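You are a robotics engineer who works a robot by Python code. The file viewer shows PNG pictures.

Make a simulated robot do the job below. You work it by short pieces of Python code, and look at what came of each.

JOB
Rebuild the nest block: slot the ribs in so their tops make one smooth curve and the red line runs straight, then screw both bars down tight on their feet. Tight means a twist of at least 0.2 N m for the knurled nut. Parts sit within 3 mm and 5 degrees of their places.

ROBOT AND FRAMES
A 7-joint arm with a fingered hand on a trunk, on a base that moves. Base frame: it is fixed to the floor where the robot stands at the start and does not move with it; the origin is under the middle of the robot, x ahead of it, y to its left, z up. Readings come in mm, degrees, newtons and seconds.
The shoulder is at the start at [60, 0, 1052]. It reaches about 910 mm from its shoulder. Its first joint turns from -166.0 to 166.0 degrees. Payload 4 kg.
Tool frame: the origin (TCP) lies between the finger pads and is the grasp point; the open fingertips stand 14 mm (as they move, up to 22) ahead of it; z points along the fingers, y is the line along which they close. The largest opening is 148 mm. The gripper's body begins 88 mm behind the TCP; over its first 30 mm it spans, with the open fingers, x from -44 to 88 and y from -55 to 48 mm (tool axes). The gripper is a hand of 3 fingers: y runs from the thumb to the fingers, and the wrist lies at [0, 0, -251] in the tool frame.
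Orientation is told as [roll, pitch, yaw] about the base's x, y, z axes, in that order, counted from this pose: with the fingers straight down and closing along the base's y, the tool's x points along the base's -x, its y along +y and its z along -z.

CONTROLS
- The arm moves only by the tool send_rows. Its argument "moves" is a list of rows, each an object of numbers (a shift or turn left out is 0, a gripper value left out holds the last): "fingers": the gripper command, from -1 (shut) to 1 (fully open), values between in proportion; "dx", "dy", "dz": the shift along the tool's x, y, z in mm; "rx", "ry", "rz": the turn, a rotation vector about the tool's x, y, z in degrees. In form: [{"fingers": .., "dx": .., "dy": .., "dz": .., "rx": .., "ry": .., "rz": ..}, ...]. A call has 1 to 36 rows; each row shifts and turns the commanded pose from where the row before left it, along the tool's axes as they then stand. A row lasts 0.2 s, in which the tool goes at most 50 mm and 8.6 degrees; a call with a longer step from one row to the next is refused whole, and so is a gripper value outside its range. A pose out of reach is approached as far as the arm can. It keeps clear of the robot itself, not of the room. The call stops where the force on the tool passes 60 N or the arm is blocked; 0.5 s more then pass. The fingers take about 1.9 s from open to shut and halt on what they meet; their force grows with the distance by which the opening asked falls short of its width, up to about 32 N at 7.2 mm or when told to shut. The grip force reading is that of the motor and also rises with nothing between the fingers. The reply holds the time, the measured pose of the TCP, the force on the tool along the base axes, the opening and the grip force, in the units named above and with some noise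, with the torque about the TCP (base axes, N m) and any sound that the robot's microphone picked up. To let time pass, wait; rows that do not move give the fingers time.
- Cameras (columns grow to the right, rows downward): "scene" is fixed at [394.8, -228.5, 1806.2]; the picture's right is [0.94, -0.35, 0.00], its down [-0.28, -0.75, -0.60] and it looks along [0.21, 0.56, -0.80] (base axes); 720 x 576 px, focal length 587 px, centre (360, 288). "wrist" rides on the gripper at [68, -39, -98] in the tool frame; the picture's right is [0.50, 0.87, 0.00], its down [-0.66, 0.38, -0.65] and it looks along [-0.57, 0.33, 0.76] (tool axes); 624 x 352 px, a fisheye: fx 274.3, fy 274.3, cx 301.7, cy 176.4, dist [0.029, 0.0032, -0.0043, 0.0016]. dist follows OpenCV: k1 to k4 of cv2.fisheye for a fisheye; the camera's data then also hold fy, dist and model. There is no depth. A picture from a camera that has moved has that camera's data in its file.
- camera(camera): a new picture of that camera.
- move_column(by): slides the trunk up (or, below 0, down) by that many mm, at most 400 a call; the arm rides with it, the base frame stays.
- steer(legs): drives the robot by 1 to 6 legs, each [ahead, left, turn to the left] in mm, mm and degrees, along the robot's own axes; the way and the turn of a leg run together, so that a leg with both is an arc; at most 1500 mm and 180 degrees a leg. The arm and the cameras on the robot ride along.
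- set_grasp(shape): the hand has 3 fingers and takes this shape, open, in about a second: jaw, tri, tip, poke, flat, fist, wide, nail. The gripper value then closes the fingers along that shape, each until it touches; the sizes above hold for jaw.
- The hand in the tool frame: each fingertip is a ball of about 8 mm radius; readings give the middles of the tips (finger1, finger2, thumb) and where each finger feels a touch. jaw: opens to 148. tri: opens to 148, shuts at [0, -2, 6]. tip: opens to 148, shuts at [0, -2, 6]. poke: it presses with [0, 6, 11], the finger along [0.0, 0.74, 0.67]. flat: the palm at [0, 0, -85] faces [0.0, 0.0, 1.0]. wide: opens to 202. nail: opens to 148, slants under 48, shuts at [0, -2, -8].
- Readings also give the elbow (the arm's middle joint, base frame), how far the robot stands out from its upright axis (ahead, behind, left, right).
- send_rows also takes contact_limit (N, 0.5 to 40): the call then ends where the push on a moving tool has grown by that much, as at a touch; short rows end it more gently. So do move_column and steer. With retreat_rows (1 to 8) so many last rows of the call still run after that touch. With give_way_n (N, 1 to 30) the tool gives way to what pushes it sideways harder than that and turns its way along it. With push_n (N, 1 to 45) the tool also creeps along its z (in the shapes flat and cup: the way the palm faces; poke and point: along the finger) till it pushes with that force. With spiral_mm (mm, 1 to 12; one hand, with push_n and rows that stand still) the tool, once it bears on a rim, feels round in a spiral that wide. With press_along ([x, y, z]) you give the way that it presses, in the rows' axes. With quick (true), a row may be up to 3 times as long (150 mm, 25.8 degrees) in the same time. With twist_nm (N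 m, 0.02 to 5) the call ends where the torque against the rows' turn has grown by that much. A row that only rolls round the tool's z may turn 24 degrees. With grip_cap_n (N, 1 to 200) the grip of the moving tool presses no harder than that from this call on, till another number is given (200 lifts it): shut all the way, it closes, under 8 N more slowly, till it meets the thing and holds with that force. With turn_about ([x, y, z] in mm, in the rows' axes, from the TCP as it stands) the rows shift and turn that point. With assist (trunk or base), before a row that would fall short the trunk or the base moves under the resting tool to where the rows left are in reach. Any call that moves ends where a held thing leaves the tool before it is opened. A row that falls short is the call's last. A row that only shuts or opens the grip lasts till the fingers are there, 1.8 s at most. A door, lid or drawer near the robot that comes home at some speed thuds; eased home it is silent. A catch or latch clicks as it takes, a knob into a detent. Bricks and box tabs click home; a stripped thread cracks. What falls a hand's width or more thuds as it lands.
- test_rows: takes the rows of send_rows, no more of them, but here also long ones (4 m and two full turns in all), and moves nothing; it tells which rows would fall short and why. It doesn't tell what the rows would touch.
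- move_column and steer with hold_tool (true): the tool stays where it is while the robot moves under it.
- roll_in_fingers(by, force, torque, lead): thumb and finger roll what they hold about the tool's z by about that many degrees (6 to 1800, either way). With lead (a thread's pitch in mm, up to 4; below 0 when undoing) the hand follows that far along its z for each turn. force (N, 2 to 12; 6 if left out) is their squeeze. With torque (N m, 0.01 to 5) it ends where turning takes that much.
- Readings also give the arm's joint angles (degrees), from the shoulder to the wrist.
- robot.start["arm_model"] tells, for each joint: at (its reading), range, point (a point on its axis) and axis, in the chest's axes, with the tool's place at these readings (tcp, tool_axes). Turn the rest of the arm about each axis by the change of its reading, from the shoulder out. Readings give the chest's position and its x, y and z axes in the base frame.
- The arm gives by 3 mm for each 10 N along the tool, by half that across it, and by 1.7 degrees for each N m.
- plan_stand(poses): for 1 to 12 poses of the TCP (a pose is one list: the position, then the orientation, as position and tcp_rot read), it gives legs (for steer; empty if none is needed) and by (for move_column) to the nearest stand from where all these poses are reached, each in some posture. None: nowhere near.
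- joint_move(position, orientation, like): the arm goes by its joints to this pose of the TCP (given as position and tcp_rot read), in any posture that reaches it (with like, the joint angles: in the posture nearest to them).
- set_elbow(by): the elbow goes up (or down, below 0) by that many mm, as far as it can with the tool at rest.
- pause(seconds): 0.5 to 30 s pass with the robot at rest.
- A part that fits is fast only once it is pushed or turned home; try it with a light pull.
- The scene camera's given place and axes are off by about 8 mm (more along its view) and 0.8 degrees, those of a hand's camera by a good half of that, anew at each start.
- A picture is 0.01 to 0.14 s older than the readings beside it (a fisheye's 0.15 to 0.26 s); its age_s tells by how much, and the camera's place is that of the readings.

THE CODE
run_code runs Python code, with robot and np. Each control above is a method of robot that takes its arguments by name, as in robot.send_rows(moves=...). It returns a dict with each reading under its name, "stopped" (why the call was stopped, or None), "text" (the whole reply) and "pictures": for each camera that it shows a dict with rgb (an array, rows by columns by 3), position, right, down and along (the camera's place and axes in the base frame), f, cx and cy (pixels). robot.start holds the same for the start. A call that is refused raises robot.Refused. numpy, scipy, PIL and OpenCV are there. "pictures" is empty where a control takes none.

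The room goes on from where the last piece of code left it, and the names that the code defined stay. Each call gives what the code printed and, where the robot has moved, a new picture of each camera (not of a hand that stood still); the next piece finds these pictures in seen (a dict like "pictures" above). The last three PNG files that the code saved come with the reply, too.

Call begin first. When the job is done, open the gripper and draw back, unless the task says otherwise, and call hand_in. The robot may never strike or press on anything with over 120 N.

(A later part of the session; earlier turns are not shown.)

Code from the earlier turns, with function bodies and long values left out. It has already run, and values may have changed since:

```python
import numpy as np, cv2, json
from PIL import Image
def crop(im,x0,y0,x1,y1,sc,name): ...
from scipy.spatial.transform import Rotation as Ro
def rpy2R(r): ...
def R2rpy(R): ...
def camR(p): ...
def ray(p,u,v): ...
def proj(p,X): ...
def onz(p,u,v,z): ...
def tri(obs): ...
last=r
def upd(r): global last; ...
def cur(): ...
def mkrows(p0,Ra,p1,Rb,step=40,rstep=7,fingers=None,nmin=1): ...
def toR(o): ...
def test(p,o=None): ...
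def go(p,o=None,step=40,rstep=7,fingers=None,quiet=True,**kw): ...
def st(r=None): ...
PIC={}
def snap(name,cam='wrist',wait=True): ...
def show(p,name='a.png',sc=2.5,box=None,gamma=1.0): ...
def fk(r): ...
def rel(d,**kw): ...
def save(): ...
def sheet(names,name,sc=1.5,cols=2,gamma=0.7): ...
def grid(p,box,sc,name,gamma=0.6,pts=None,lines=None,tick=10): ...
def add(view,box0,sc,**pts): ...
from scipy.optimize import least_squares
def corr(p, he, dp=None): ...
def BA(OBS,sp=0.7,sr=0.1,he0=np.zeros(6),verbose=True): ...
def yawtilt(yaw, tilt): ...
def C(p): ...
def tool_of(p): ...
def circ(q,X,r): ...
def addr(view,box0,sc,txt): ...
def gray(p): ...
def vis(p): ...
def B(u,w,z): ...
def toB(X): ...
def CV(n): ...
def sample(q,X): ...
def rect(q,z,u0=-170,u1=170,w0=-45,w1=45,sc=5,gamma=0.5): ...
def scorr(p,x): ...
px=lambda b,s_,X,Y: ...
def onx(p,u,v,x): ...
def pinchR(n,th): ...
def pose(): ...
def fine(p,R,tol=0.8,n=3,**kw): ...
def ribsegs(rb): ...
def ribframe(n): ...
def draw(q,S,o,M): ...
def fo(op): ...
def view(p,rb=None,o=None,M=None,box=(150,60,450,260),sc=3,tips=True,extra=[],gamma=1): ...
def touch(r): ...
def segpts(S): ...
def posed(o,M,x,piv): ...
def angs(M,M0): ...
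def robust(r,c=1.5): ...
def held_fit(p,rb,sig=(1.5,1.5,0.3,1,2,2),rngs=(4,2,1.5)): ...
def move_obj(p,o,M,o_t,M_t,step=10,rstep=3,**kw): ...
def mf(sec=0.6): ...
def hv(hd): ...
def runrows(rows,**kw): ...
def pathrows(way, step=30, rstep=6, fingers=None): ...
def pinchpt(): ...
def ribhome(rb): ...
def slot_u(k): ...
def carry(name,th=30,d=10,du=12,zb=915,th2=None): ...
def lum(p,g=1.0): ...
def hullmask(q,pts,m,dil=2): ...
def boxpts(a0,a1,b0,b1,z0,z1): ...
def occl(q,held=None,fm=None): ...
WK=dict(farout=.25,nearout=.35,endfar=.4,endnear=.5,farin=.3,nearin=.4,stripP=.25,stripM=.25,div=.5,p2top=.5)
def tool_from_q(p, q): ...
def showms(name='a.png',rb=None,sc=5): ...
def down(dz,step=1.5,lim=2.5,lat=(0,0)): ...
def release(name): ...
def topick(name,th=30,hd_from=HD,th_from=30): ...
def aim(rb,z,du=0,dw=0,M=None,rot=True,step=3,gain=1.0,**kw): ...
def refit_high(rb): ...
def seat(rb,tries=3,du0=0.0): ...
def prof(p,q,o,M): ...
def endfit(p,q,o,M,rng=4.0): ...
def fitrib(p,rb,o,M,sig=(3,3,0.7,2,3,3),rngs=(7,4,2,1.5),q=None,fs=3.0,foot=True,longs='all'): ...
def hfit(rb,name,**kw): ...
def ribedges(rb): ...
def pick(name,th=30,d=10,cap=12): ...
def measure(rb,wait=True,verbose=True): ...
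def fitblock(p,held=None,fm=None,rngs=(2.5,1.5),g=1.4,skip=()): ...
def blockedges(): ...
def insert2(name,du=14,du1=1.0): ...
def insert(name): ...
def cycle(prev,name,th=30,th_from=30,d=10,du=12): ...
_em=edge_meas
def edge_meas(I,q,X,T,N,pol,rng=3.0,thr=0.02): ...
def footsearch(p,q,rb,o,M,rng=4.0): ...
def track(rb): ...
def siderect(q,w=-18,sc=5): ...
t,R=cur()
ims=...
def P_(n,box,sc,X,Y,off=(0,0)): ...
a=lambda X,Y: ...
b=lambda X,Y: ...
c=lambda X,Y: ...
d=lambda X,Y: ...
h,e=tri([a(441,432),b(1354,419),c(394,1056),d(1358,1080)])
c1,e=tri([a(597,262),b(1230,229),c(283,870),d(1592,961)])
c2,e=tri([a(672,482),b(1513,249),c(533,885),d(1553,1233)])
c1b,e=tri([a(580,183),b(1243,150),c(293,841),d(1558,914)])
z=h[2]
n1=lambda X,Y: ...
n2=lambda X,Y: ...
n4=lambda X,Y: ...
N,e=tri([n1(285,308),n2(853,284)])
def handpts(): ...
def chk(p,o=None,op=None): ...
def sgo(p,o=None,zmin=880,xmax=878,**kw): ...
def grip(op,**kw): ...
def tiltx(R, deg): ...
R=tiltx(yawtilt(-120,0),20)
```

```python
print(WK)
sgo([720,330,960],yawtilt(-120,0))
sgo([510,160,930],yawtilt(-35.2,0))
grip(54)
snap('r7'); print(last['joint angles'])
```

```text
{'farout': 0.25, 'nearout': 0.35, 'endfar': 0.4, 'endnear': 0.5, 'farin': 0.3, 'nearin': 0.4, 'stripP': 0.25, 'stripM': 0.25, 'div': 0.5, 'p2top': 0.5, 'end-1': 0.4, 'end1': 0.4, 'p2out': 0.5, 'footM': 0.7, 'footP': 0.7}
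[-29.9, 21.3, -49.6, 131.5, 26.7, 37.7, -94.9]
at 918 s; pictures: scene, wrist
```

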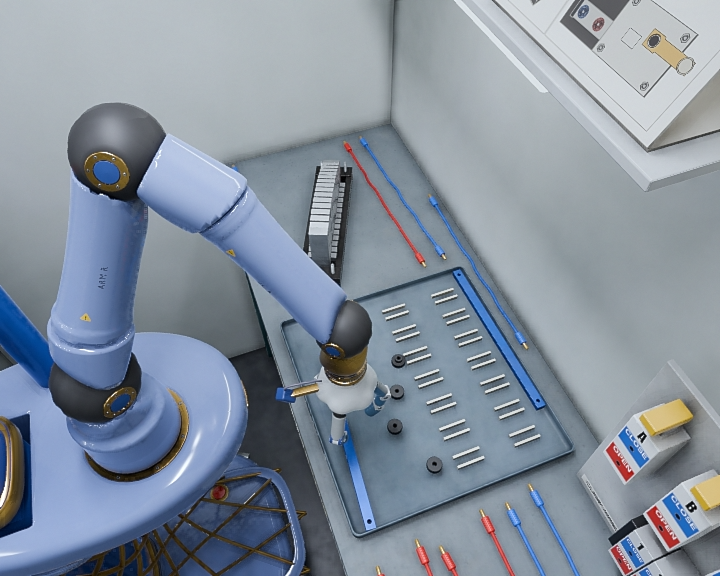

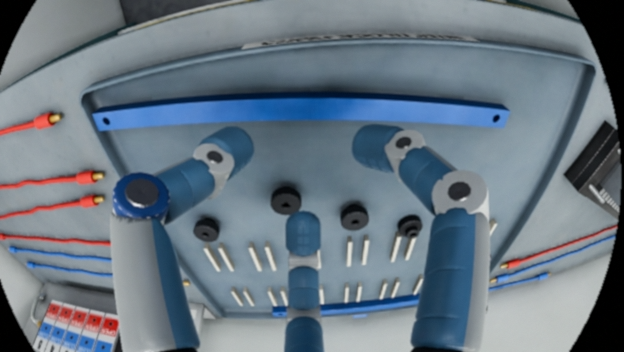

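```python
BL,BWD,BT=162.,8.,10.
def baredges(q,o,M):
    c=M.T@(q['position']-o); S=[]
    for s in(-1,1):
        vis=s*c[1]>BWD+3
        S.append(([-BL+2,s*BWD,0],[BL-2,s*BWD,0],[0,s,0],2 if vis else 1,64))
        if vis: S.append(([-BL+2,s*BWD,-BT],[BL-2,s*BWD,-BT],[0,0,-1],1,64))
        vis=s*c[0]>BL+3
        S.append(([s*BL,-6,0],[s*BL,6,0],[s,0,0],2 if vis else 1,5))
        if vis: S.append(([s*BL,-6,-BT],[s*BL,6,-BT],[0,0,-1],1,5))
        elif abs(c[1])>BWD+3:
            y=np.sign(c[1])*BWD; S.append(([s*BL,y,-2],[s*BL,y,-8],[s,0,0],1,3))
    X,T,N,P,G=segpts(S)
    th=np.radians(np.arange(0,360,30)+15.)
    for s in(-1,1):
        n=np.c_[np.cos(th),np.sin(th),0*th]; X=np.r_[X,[s*150,0,0]+3.5*n]; T=np.r_[T,np.c_[-n[:,1],n[:,0],0*th]]; N=np.r_[N,-n]; P=np.r_[P,[3]*12]; G=np.r_[G,[100+s]*12]
    return X,T,N,P,G
def fingermask(p,dil=1):
    q=C(p); t,Rt=tool_of(p); m=np.zeros((352,624),np.uint8)
    for f in np.array(p['tips'],float):
        r=np.hypot(f[0],f[1]); e=np.array([f[0]/r,f[1]/r,0])
        J=[(f,10.5),(e*(r+13)+[0,0,f[2]-19],11),(e*(r*0.45+42)+[0,0,-47],14),(e*42+[0,0,-86],15)]
        for (A,ra),(B_,rb) in zip(J[:-1],J[1:]):
            uv=np.r_[circ(q,t+Rt@A,ra),circ(q,t+Rt@B_,rb)]; cv2.fillConvexPoly(m,cv2.convexHull(np.round(uv).astype(np.int32)),1)
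    return cv2.dilate(m,np.ones((2*dil+1,)*2,np.uint8))
def fitbar(p,o,M,q=None,sig=(3,3,1.5,.7,.5,2),rngs=(5,3,1.5),mask=None,piv=(0,0,0)):
    q=C(p) if q is None else q; im=(p['rgb']/255.); piv=np.array(piv,float)
    Ib=(im[...,2]-im[...,0])/(im[...,2]+0.15); Ig=im[...,2]**1.0*0.5+im[...,1]*0.5
    fm=fingermask(p) if mask is None else mask; x=np.zeros(6); sig=np.array(sig,float)
    for rng in rngs:
        o2,M2=posed(o,M,x,piv); X,T,N,P,G=baredges(q,o2,M2); W=o2+X@M2.T
        uv=np.round(proj(q,W)).astype(int); v=(uv[:,0]>8)&(uv[:,0]<616)&(uv[:,1]>3)&(uv[:,1]<348)&(np.hypot(uv[:,0]-302,uv[:,1]-176)<305)
        v[v]=fm[uv[v,1],uv[v,0]]==0; X,T,N,P,G,W=X[v],T[v],N[v],P[v],G[v],W[v]
        m1,n,ok1,b1=_em(Ib,q,W,T@M2.T,N@M2.T,np.ones(len(X)),rng,0.02)
        m2,n,ok2,b2=_em(Ig,q,W,T@M2.T,N@M2.T,np.ones(len(X)),min(rng,2.5),0.02)
        m=np.where((P==1)[:,None],m1,m2); ok=np.where(P==1,ok1,ok2)
        def f(x):
            o2,M2=posed(o,M,x,piv); return np.r_[robust(np.sum((proj(q,o2+X@M2.T)-m)*n,1)/0.35)[ok],x/sig]
        x=least_squares(f,x).x
    o2,M2=posed(o,M,x,piv); res=np.sum((proj(q,o2+X@M2.T)-m)*n,1)
    return o2,M2,dict(x=x,res={int(g):(int(np.sum(ok&(G==g))),round(float(np.median(res[ok&(G==g)])),2),round(float(np.std(res[ok&(G==g)])),2)) for g in sorted(set(G[ok]))},pts=m[ok])
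def barlines(q,o,M):
    L=[proj(q,o+np.linspace([-BL,y,z],[BL,y,z],40)@M.T) for y,z in[(-8,0),(8,0),(np.sign((M.T@(q['position']-o))[1])*8,-BT)]]
    L+=[proj(q,o+np.linspace([s*BL,-8,0],[s*BL,8,0],4)@M.T) for s in(-1,1)]
    th=np.linspace(0,2*np.pi,24); L+=[proj(q,o+np.c_[s*150+3.5*np.cos(th),3.5*np.sin(th),0*th]@M.T) for s in(-1,1)]
    return L
def Mh(h): h=np.radians(h); return np.array([[np.cos(h),-np.sin(h),0],[np.sin(h),np.cos(h),0],[0,0,1]])
def barinfo(o,M): return dict(o=o,hd=round(np.degrees(np.arctan2(M[1,0],M[0,0])),2),pitch=round(np.degrees(np.arcsin(M[2,0])),2),roll=round(np.degrees(np.arcsin(M[2,1])),2))
o,M=np.array([500.9,158.6,865.5]),Mh(84.8)
for n in['r1','r2','r4','r7']:
    o2,M2,inf=fitbar(PIC[n],o,M,sig=(3,3,1,.3,.2,2)); print(n,barinfo(o2,M2),inf['res'])
bar1=(o2,M2)
p=PIC['r7']; cs,_=cv2.findContours(fingermask(p),cv2.RETR_LIST,cv2.CHAIN_APPROX_NONE)
grid(p,(60,60,560,352),3,'a.png',gamma=0.8,lines=barlines(C(p),o2,M2)+[c[:,0] for c in cs]);
```

```text
r1 {'o': array([501.07, 158.54, 866.19]), 'hd': np.float64(84.85), 'pitch': np.float64(0.25), 'roll': np.float64(-0.44)} {0: (30, -0.13, 0.43), 1: (3, -1.54, 0.01), 2: (3, -0.15, 0.46), 3: (32, -0.1, 0.12), 4: (30, 0.02, 0.22), 5: (5, -0.12, 0.2), 6: (5, 0.34, 0.3), 99: (12, -0.01, 0.13), 101: (12, -0.47, 0.27)}
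r2 {'o': array([501.01, 161.59, 870.26]), 'hd': np.float64(84.59), 'pitch': np.float64(0.28), 'roll': np.float64(-0.06)} {0: (23, -0.71, 0.51), 2: (64, -0.06, 0.31), 3: (5, -0.14, 0.17), 4: (5, 0.19, 0.09), 101: (12, -0.51, 0.34)}
r4 {'o': array([500.24, 157.99, 868.18]), 'hd': np.float64(84.83), 'pitch': np.float64(0.11), 'roll': np.float64(-0.52)} {0: (43, -0.06, 0.3), 3: (40, -0.06, 0.09), 4: (42, 0.03, 0.1), 5: (5, -0.25, 0.08), 6: (3, 1.14, 0.33), 101: (12, -0.19, 0.5)}
r7 {'o': array([500.39, 158.49, 865.97]), 'hd': np.float64(84.64), 'pitch': np.float64(-0.21), 'roll': np.float64(-0.72)} {0: (64, -0.27, 0.22), 1: (5, -0.26, 0.09), 2: (3, 0.39, 0.48), 3: (64, -0.12, 0.15), 4: (64, -0.05, 0.23), 5: (5, 0.09, 0.13), 6: (3, 0.84, 0.26), 99: (12, -0.8, 0.82), 101: (12, -0.53, 0.28)}
at 918 s; pictures: a.png
```

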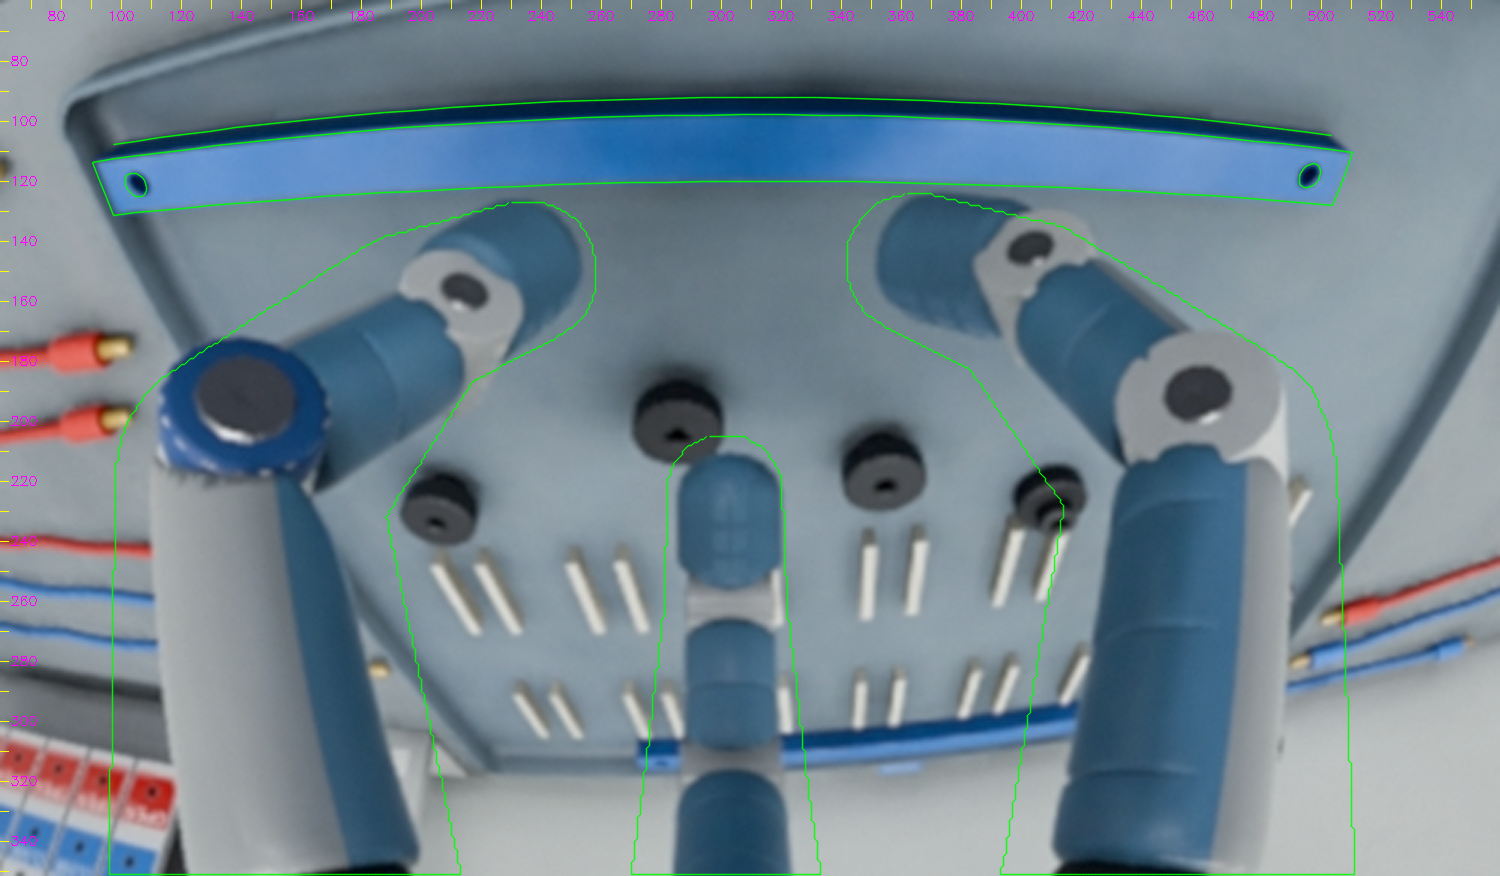

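```python
def tipsW():
    t,R=cur(); return t+np.array(last['fingertips'])@R.T
R=yawtilt(-35.3,0); tp=np.array([500.6,158.5,0])-4.7*hv(-5.3)
go([tp[0],tp[1],890],R); fine(np.array([tp[0],tp[1],880]),R)
print(last['position'],last['fingertips'])
f0=mf(1.0); print('f0',f0,last['torque'])
r=go([tp[0],tp[1],864],R,step=2,contact_limit=2.5)
print(last['position'],last['force'],touch(r)); print(tipsW())
snap('r8')
```

```text
go [495.92 158.93 890.  ] err [1.08 1.77 1.7 ] 0.3
[495.6, 159.2, 880.1] [[29.7, 17.0, 7.2], [-30.3, 16.9, 5.2], [-0.3, -35.4, 5.6]]
f0 [0.05 0.18 0.25] [-0.01, 0.01, 0.01]
STOPPED: stopped in row 8: the force on the tool changed by as much as was asked; the commanded pose now lies on the row's line, as far along as the tool got
[496.1, 158.0, 868.8] [-0.6, 0.3, 0.6] ['touch: [[30.1, 17.8, 14.6], -, -]']
[[481.59 188.98 861.55]
 [531.   156.33 863.55]
 [476.   128.86 863.2 ]]
at 924 s; pictures: scene, wrist
```

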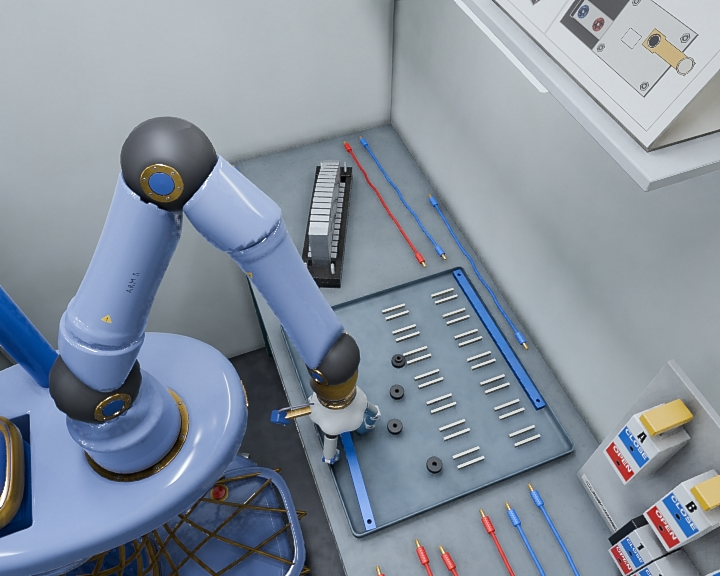

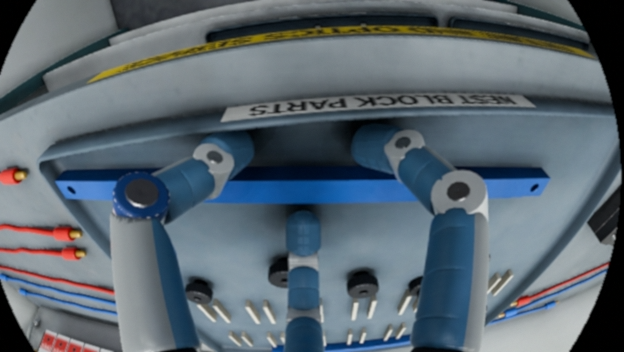

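```python
r=grip(36); print(r['fingertips'],touch(r),r['force'])
r=upd(robot.send_rows(moves=[dict(fingers=-1)],grip_cap_n=14)); print(r['opening'],r['gripper_force'],r['fingertips'],touch(r),r['force'],r['position'])
snap('r9')
r=rel([0,0,4]); r=rel([0,0,10]); f=mf(1.5); print(f-f0,last['torque'],last['fingertips'],touch(last),last['gripper_force'])
p=snap('r10'); t,Rt=tool_of(p)
o2,M2,inf=fitbar(p,bar1[0]+[0,0,14],bar1[1],sig=(3,3,3,3,2,2)); print(barinfo(o2,M2),inf['res'],'rel',M2.T@(t-o2))
grid(p,(20,100,600,260),3,'a.png',gamma=0.8,lines=barlines(C(p),o2,M2));
```

```text
[[13.9, 8.1, 2.3], [-17.9, 10.0, 4.1], [-0.2, -18.1, 2.7]] ['mean force: [-0.24, 0.31, 1.36]', 'touch: [[9.4, 11.1, 3.6], [-12.4, 6.9, 3.8], [-6.4, -14.6, 3.4]]'] [0.8, -0.1, -1.3]
24.8 0.1 [[21.2, 12.2, 5.9], [-21.5, 12.8, 5.7], [0.2, -18.2, 5.9]] ['mean force: [-0.53, -0.51, 2.03]', 'touch: [-, -, [0.6, -17.8, 14.4]]'] [-1.4, -0.8, 3.0] [495.7, 157.6, 869.3]
[-0.21 -0.26 -1.86] [-0.01, 0.01, -0.03] [[8.0, 3.8, -0.1], [-20.4, 13.3, 5.9], [0.5, -5.1, 4.6]] ['mean force: [-0.16, -0.08, -1.61]', 'touch: [-, [-15.6, 9.7, 4.8], [-2.2, -1.9, 4.0]]'] 13.9
{'o': array([500.73, 158.97, 879.22]), 'hd': np.float64(86.24), 'pitch': np.float64(0.26), 'roll': np.float64(5.57)} {0: (19, -0.08, 0.91), 1: (1, 1.86, 0.0), 3: (20, 0.32, 1.01), 4: (17, -0.5, 0.85), 5: (5, 0.02, 0.21), 6: (3, 0.33, 0.2), 99: (2, 0.05, 0.06), 101: (12, -0.62, 0.4)} rel [-2.43  5.14  4.25]
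at 930 s; pictures: scene, wrist, a.png
```

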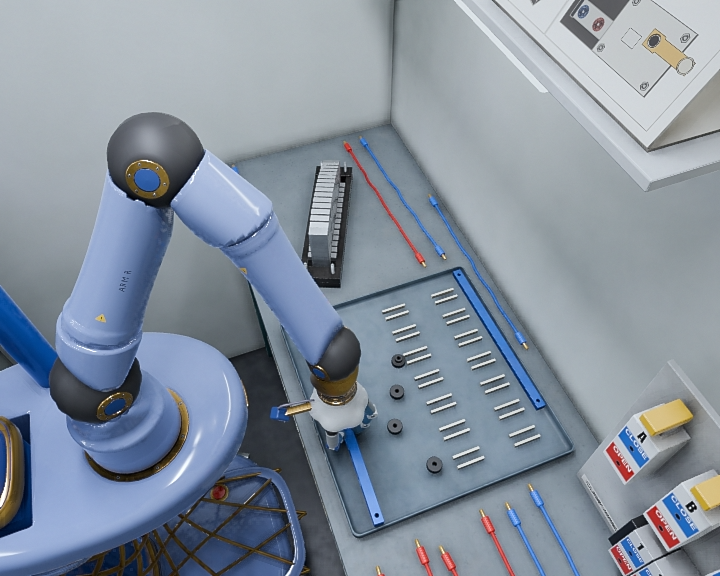

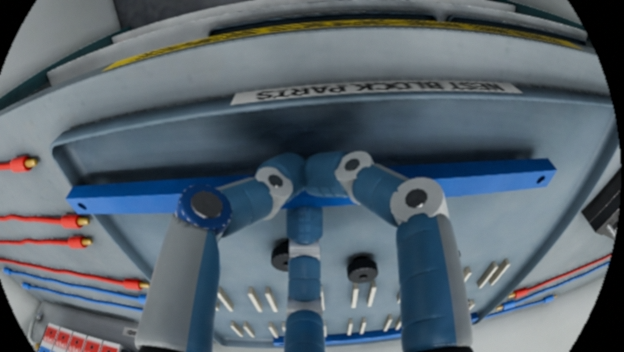

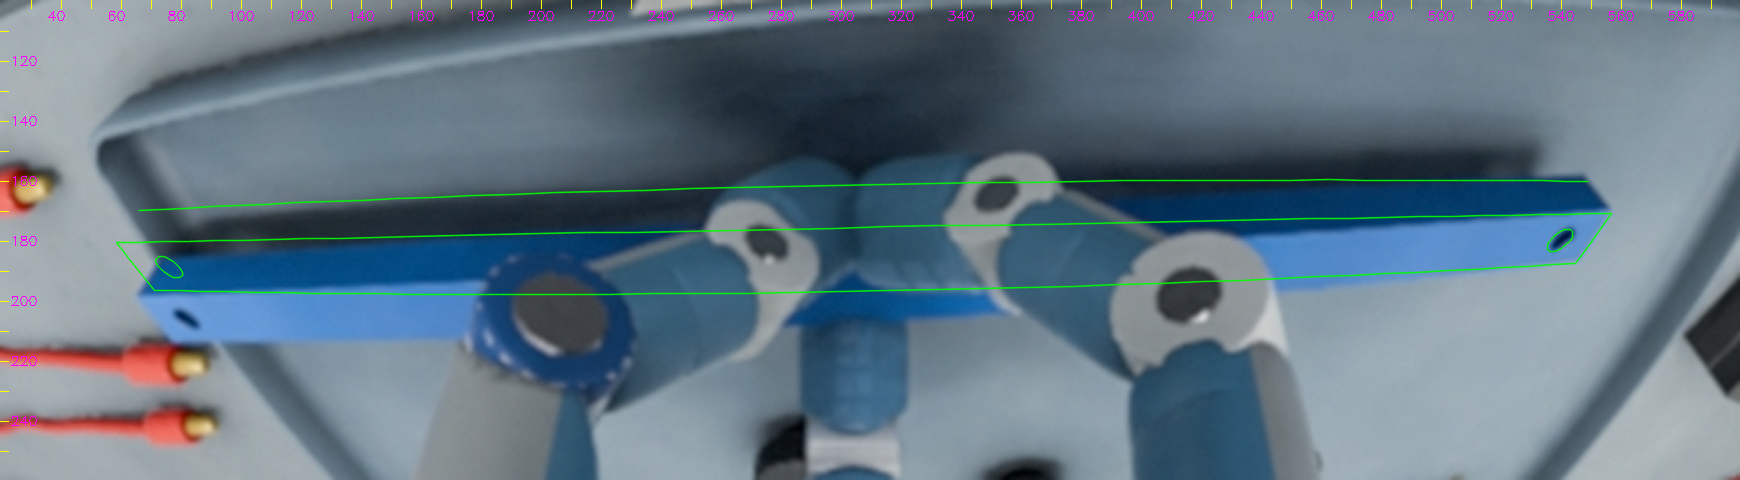

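```python
def barinit(q,h0,h1,z):
    A=onz(q,*h0,z); Bq=onz(q,*h1,z); d=Bq-A; return (A+Bq)/2,Mh(np.degrees(np.arctan2(d[1],d[0]))),np.linalg.norm(d)
p=PIC['r10']; o,M,L=barinit(C(p),(82,206),(540,180),879); print(L)
o2,M2,inf=fitbar(p,o,M,sig=(3,3,3,5,2,2)); print(barinfo(o2,M2),inf['res'])
t,Rt=tool_of(p); rel_o,rel_M=Rt.T@(o2-t),Rt.T@M2
def toolfor(o,M): R=M@rel_M.T; return o-R@rel_o,R
hd=barinfo(o2,M2)['hd']
Rn=Mh(90-hd)@Rt; tn=np.array([522,205,o2[2]])-Rn@rel_o
go(t+[0,0,6],step=6); go(tn+[0,0,6],Rn,step=12,rstep=2)
r=go(tn+[0,0,-16],Rn,step=3,contact_limit=2.5); print(last['position'],last['force'],touch(r))
r=grip(54); print(r['fingertips'],touch(r)); rel([0,0,25])
p=snap('r11'); o2,M2,inf=fitbar(p,np.array([522,205,865.5]),Mh(90),sig=(3,3,1,.5,.3,2),rngs=(8,5,3,1.5)); print(barinfo(o2,M2),inf['res']); bar1=(o2,M2)
grid(p,(20,60,600,260),3,'a.png',gamma=0.8,lines=barlines(C(p),o2,M2));
```

```text
307.47649486439036
{'o': array([506.28, 159.65, 881.39]), 'hd': np.float64(88.38), 'pitch': np.float64(-0.72), 'roll': np.float64(3.69)} {0: (23, -0.1, 0.46), 1: (5, -0.14, 0.49), 2: (3, 1.32, 0.01), 3: (39, 0.07, 0.17), 4: (24, -1.34, 0.49), 5: (5, -0.07, 0.07), 6: (3, 1.13, 0.01), 99: (12, -0.54, 0.19), 101: (12, -0.53, 0.21)}
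STOPPED: stopped in row 8: the force on the tool changed by as much as was asked; the commanded pose now lies on the row's line, as far along as the tool got
[512.3, 200.8, 868.7] [0.0, 0.4, -2.2] ['touch: [-, [-16.8, 8.7, 4.8], [-3.9, -1.0, 5.2]]']
[[30.3, 17.5, 6.2], [-31.7, 19.6, 6.3], [0.6, -35.3, 5.4]] ['mean force: [-0.01, 0.17, 0.66]', 'touch: [[29.5, 17.6, 15.3], -, -]']
{'o': array([522.94, 203.02, 865.08]), 'hd': np.float64(88.23), 'pitch': np.float64(0.01), 'roll': np.float64(-0.12)} {0: (30, -0.26, 0.22), 1: (5, 0.05, 0.07), 2: (3, 1.24, 0.2), 3: (36, 0.04, 0.13), 4: (39, -0.23, 0.28), 5: (5, 0.02, 0.11), 6: (3, 1.45, 0.15), 99: (12, -0.55, 0.14), 101: (12, -0.59, 0.14)}
at 938 s; pictures: scene, wrist, a.png
```

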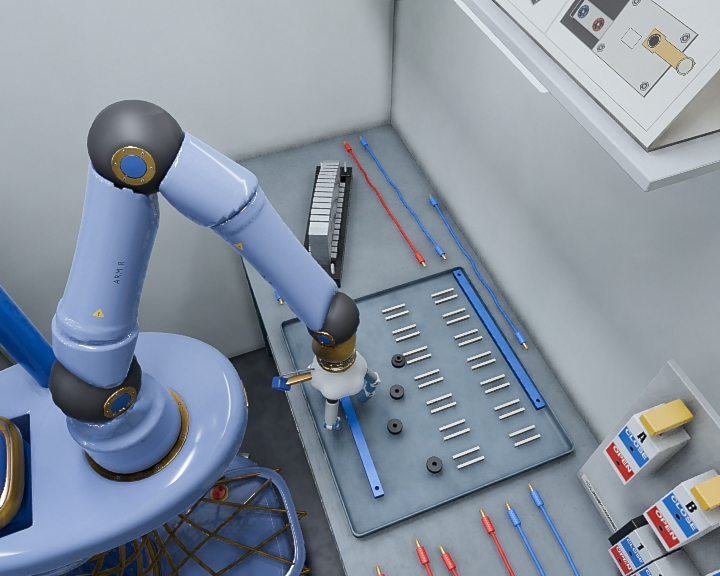

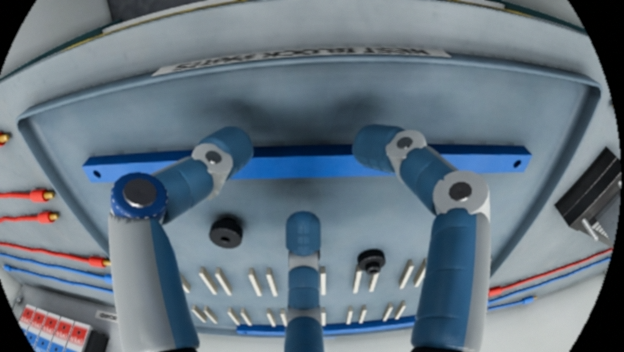

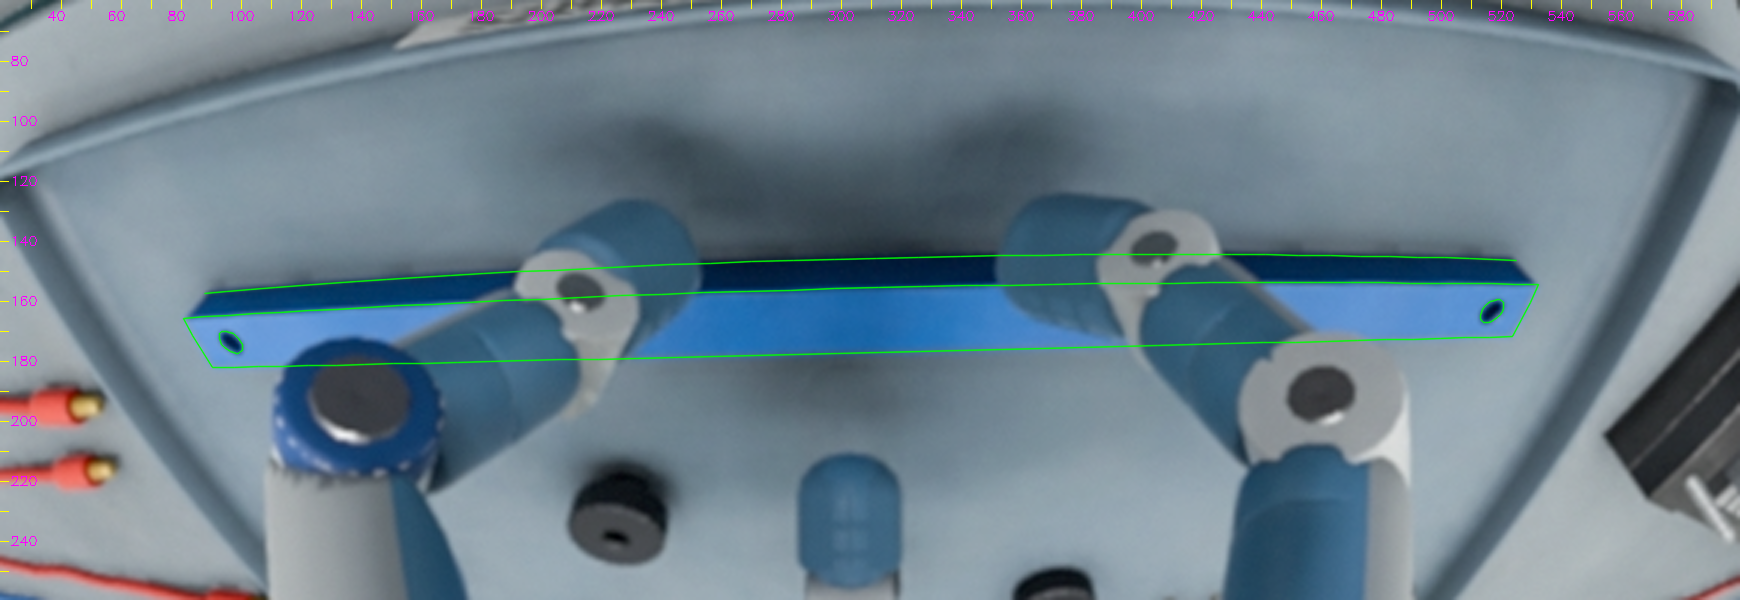

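```python
o,M=bar1; hd=barinfo(o,M)['hd']; R=yawtilt(hd-120,0)
def gp(o,M,s,off,z): x=o+M[:,0]*s+M[:,1]*off; x[2]=z; return x
sgo(gp(o,M,-139,3,895),R)
t,Rt,p=fine(gp(o,M,-139,3,885),R)
o2,M2,inf=fitbar(p,o,M,sig=(2,2,1,.3,.3,.7),piv=(-139,0,0)); print(barinfo(o2,M2),inf['res'],M2.T@(t-o2))
o,M=o2,M2
go(gp(o,M,-139,3,873),R,step=6,contact_limit=3)
t,Rt,p=fine(gp(o,M,-139,3,870.3),R,tol=0.6,contact_limit=3)
print(M.T@(t-o),t,touch(last),last['fingertips'])
r=upd(robot.send_rows(moves=[dict(fingers=-1)],grip_cap_n=24)); print(r['opening'],r['gripper_force'],r['fingertips'],touch(r),r['force'],r['position'])
r=upd(robot.pause(seconds=1)); print(r['opening'],r['gripper_force'],r['fingertips'],touch(r),r['force'],r['position'])
p=snap('r12')
o2,M2,inf=fitbar(p,o,M,sig=(2,3,1,.5,.3,3),piv=(-139,0,0),rngs=(8,5,3,1.5)); print(barinfo(o2,M2),inf['res'],M2.T@(t-o2))
grid(p,(200,60,624,260),4,'a.png',gamma=0.8,lines=barlines(C(p),o2,M2));
```

```text
Traceback (most recent call last):
  File "code84", line 3, in <module>
    sgo(gp(o,M,-139,3,895),R)
    ~~~^^^^^^^^^^^^^^^^^^^^^^
  File "code78", line 14, in sgo
    if lo<zmin or hx>xmax: raise Exception(f'path too close: low {lo:.1f} xmax {hx:.1f}')
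                           ^^^^^^^^^^^^^^^^^^^^^^^^^^^^^^^^^^^^^^^^^^^^^^^^^^^^^^^^^^^^^^
Exception: path too close: low 878.7 xmax 575.6
at 938 s; pictures: none, as the robot has not moved
```

```python
sgo(gp(o,M,-139,3,900),R,zmin=875)
t,Rt,p=fine(gp(o,M,-139,3,885),R)
o2,M2,inf=fitbar(p,o,M,sig=(2,2,1,.3,.3,.7),piv=(-139,0,0)); print(barinfo(o2,M2),inf['res'],M2.T@(t-o2))
o,M=o2,M2
go(gp(o,M,-139,3,873),R,step=6,contact_limit=3)
t,Rt,p=fine(gp(o,M,-139,3,870.3),R,tol=0.6,contact_limit=3)
print(M.T@(t-o),t,touch(last),last['fingertips'])
r=upd(robot.send_rows(moves=[dict(fingers=-1)],grip_cap_n=24)); print(r['opening'],r['gripper_force'],r['fingertips'],touch(r),r['force'],r['position'])
r=upd(robot.pause(seconds=1)); print(r['opening'],r['gripper_force'],r['fingertips'],touch(r),r['force'],r['position'])
p=snap('r12')
o2,M2,inf=fitbar(p,o,M,sig=(2,3,1,.5,.3,3),piv=(-139,0,0),rngs=(8,5,3,1.5)); print(barinfo(o2,M2),inf['res'],M2.T@(t-o2))
grid(p,(200,60,624,260),4,'a.png',gamma=0.8,lines=barlines(C(p),o2,M2));
```

```text
{'o': array([521.44, 202.69, 867.56]), 'hd': np.float64(88.11), 'pitch': np.float64(-0.07), 'roll': np.float64(0.38)} {0: (45, -0.04, 0.27), 1: (4, 0.09, 0.27), 3: (44, 0.04, 0.14), 4: (48, -0.08, 0.47), 99: (12, -0.42, 0.13)} [-139.23    1.1    16.62]
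[-138.57    2.91    1.99] [513.97  64.3  869.74] [] [[31.0, 18.4, 6.6], [-29.6, 17.4, 6.3], [0.6, -35.3, 5.4]]
18.8 20.2 [[16.7, 10.3, 6.3], [-18.1, 11.3, 6.0], [0.4, -15.1, 5.5]] ['mean force: [0.0, 0.04, 0.15]', 'touch: [-, [-12.7, 8.6, 6.5], [-6.4, -11.7, 6.7]]'] [0.2, -0.2, 0.3] [514.9, 64.1, 868.9]
17.8 23.7 [[4.8, -0.3, 0.5], [-16.5, 12.2, 6.1], [0.2, -9.3, 3.1]] ['mean force: [0.37, -0.27, 0.01]', 'touch: [[2.0, -0.3, 4.9], [-13.3, 9.6, 5.0], [-1.9, -6.3, 2.8]]'] [0.0, -0.8, -0.1] [515.3, 64.2, 869.1]
{'o': array([515.62, 202.71, 870.79]), 'hd': np.float64(91.16), 'pitch': np.float64(0.05), 'roll': np.float64(3.65)} {0: (34, 0.05, 0.17), 3: (32, 0.29, 0.13), 4: (35, -0.2, 0.22)} [-138.35    4.39   -1.22]
at 947 s; pictures: scene, wrist, a.png
```

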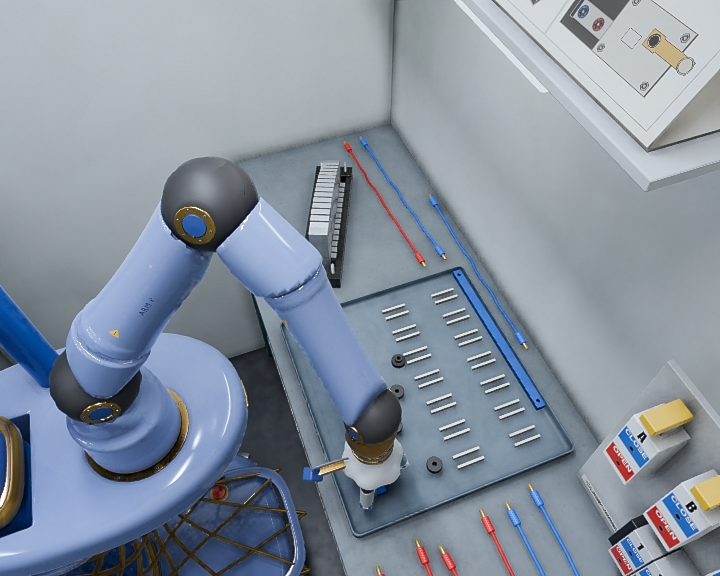

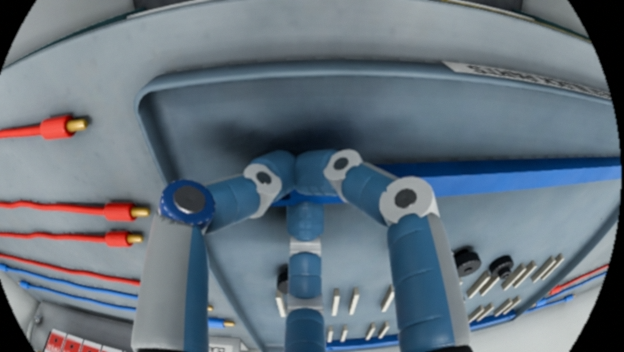

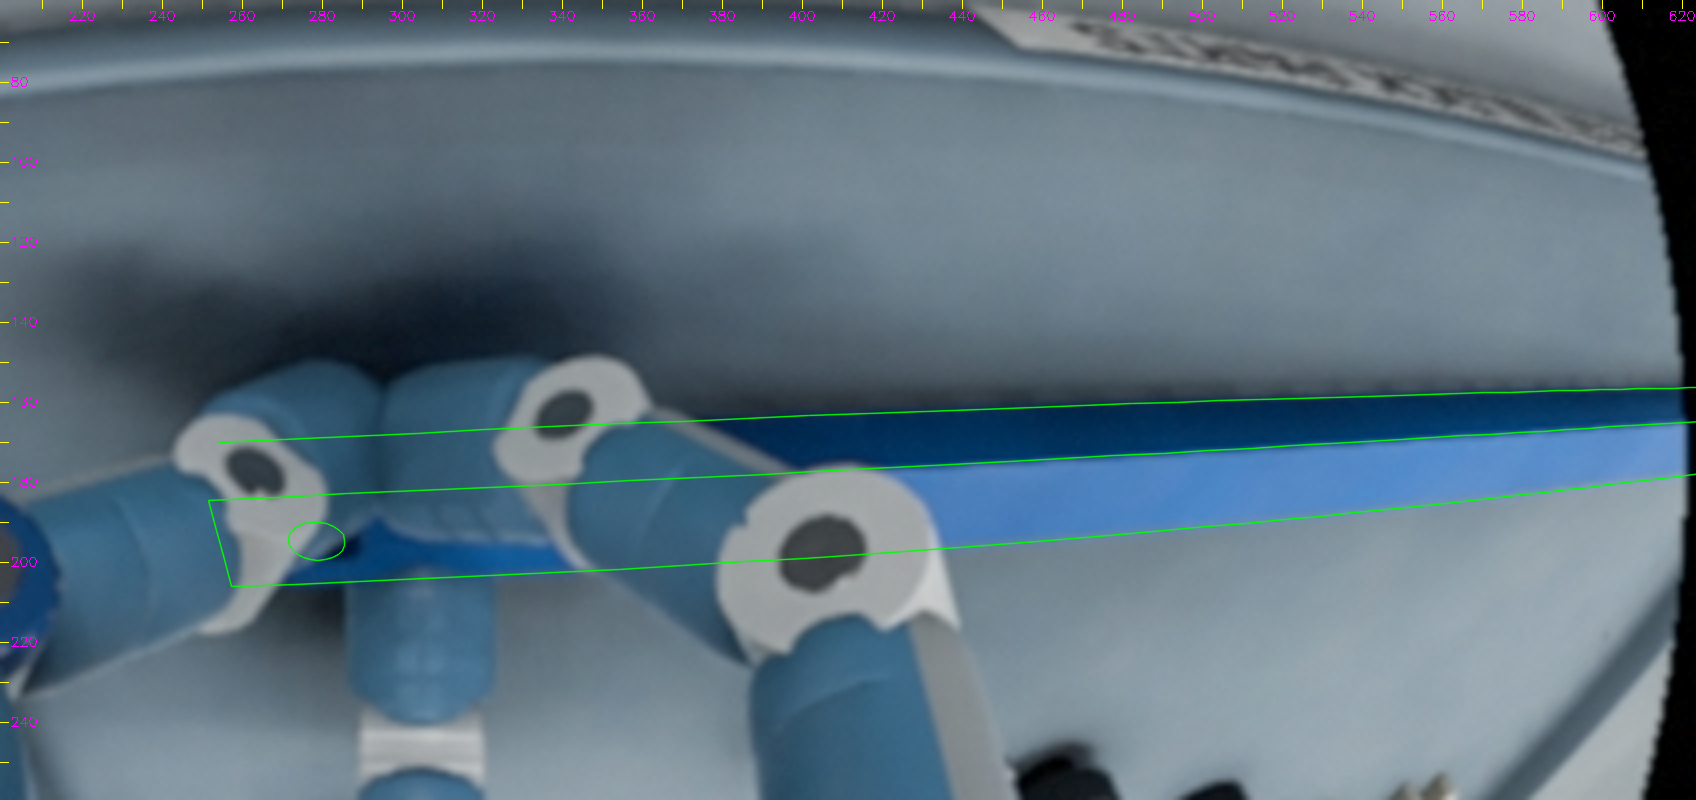

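```python
def info(tag=''):
    r=upd(robot.pause(seconds=1.0)); print(tag,'op',r['opening'],'gf',r['gripper_force'],r['fingertips'],touch(r),'tq',r['torque'],r['position'])
info('0')
o,M=o2,M2
for k in range(3):
    rel([0,0,8]); info(k)
    p=snap('r13',wait=False); t,Rt=tool_of(p)
    o2,M2,inf=fitbar(p,o2+[0,0,4],M2,sig=(1,3,3,3,3,3),piv=(-139,0,0),rngs=(10,6,3,1.5)); print(barinfo(o2,M2),inf['res'],M2.T@(t-o2))
grid(p,(200,60,624,260),4,'a.png',gamma=0.8,lines=barlines(C(p),o2,M2));
```

```text
0 op 16.5 gf 23.5 [[5.6, 1.4, 0.7], [-19.5, 9.4, 6.1], [0.4, -8.9, 3.0]] ['mean force: [-0.22, 0.03, 0.06]', 'touch: [[1.8, 1.1, 5.9], [-14.8, 7.4, 6.2], [-2.7, -6.1, 2.6]]'] tq [-0.01, -0.03, 0.05] [515.2, 64.3, 869.1]
0 op 17.0 gf 24.0 [[6.2, -1.0, 0.0], [-18.3, 11.2, 5.9], [0.4, -8.9, 3.0]] ['mean force: [0.42, 0.24, -1.07]', 'touch: [-, [-14.0, 7.8, 6.6], -]'] tq [0.01, -0.01, -0.07] [515.2, 64.2, 876.6]
{'o': array([516.49, 202.49, 879.5 ]), 'hd': np.float64(88.38), 'pitch': np.float64(-2.74), 'roll': np.float64(6.44)} {0: (37, -0.01, 0.13), 3: (36, 0.01, 0.2), 4: (39, 0.01, 0.21)} [-137.83   -3.1    -7.36]
1 op 17.1 gf 24.2 [[6.2, -1.0, 0.0], [-18.3, 11.2, 5.9], [0.4, -8.9, 3.0]] ['mean force: [0.32, 0.27, -0.87]', 'touch: [-, [-13.6, 7.5, 6.5], [-1.3, -6.4, 3.2]]'] tq [-0.01, 0.01, -0.08] [513.2, 65.6, 884.8]
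{'o': array([512.8, 202.6, 884.2]), 'hd': np.float64(88.3), 'pitch': np.float64(-4.19), 'roll': np.float64(7.39)} {0: (38, -0.01, 0.18), 3: (37, 0.02, 0.18), 4: (40, -0.01, 0.28)} [-138.     -5.48   -9.16]
2 op 16.8 gf 23.7 [[6.2, -1.0, 0.0], [-17.7, 10.5, 6.1], [0.4, -8.9, 3.0]] ['mean force: [0.18, 0.09, -0.77]', 'touch: [-, [-13.7, 7.5, 6.4], -]'] tq [-0.04, 0.03, -0.05] [514.5, 65.2, 893.1]
{'o': array([512.34, 202.62, 888.94]), 'hd': np.float64(89.87), 'pitch': np.float64(-4.37), 'roll': np.float64(8.05)} {0: (38, 0.0, 0.13), 3: (37, 0.01, 0.09), 4: (39, -0.01, 0.5)} [-137.43   -3.05   -7.26]
at 953 s; pictures: scene, wrist, a.png
```

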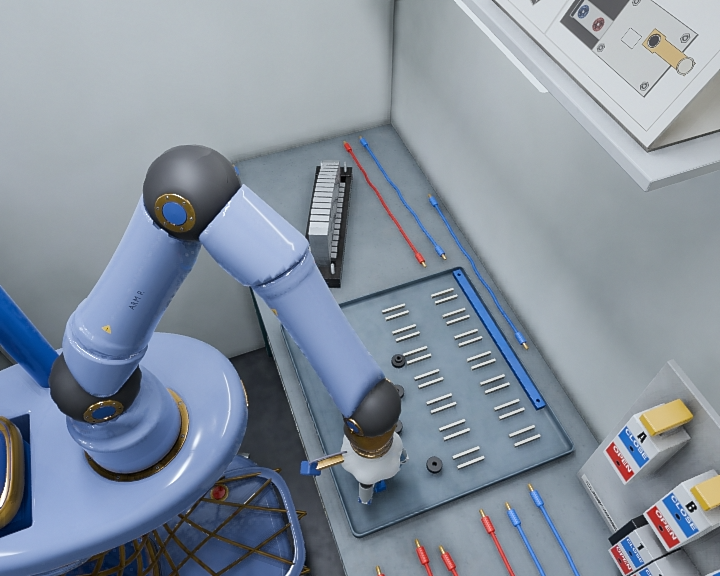

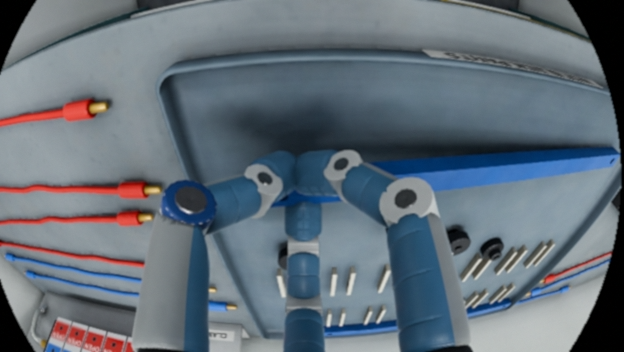

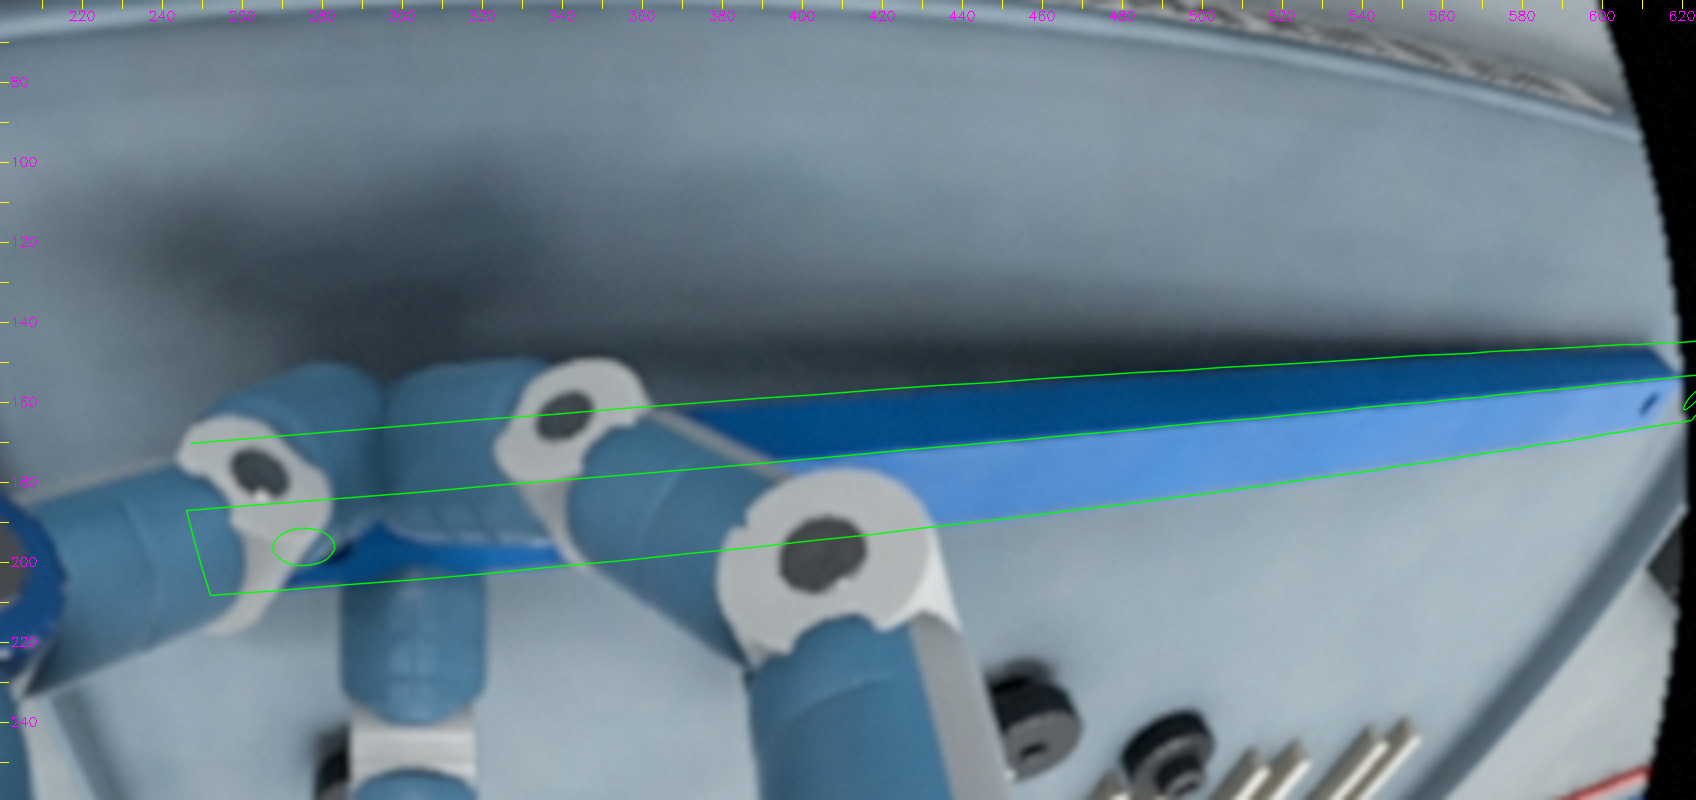

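```python
t,R=cur()
r=go([t[0],t[1],870.2],R,step=4,contact_limit=3); info('down')
r=grip(54); rel([0,0,45])
r=upd(robot.set_grasp(shape='jaw')); print(r['text'][:200])
r=grip(54,grip_cap_n=200); print(r['fingertips'])
p=snap('r14')
o,M,inf=fitbar(p,np.array([520,202.6,865.3]),Mh(89),sig=(2,3,.5,.2,.2,3),piv=(-139,0,0),rngs=(10,6,3,1.5)); print(barinfo(o,M),inf['res'])
grid(p,(200,60,624,260),4,'a.png',gamma=0.8,lines=barlines(C(p),o,M));
```

```text
down op 16.8 gf 23.9 [[6.2, -1.0, 0.0], [-17.7, 10.5, 6.1], [0.4, -8.9, 3.0]] ['mean force: [0.23, -0.1, -0.83]', 'touch: [-, [-13.6, 8.2, 5.9], -]'] tq [0.06, 0.05, -0.01] [515.6, 63.9, 871.7]
t: 959.3
position: [513.3, 64.6, 914.1]
tcp_rot: [0.0, 0.0, -31.7]
force: [1.4, -0.6, -0.1]
torque: [-0.01, 0.0, 0.02]
opening: 139.1
gripper_force: 0.0
shape: jaw
fingertips: [[70.5, 39.3, 5.9], [-70
[[27.2, 15.8, 6.6], [-28.3, 15.6, 5.7], [-0.4, -36.0, 6.2]]
{'o': array([521.24, 201.46, 866.98]), 'hd': np.float64(90.24), 'pitch': np.float64(-0.01), 'roll': np.float64(-0.13)} {0: (50, -0.17, 0.28), 1: (5, -0.35, 0.21), 2: (3, 1.18, 0.11), 3: (56, -0.07, 0.23), 4: (64, -0.04, 0.28), 5: (5, -0.04, 0.14), 6: (3, 0.67, 0.17), 99: (12, -0.47, 0.28), 101: (12, -0.34, 0.16)}
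at 962 s; pictures: scene, wrist, a.png
```

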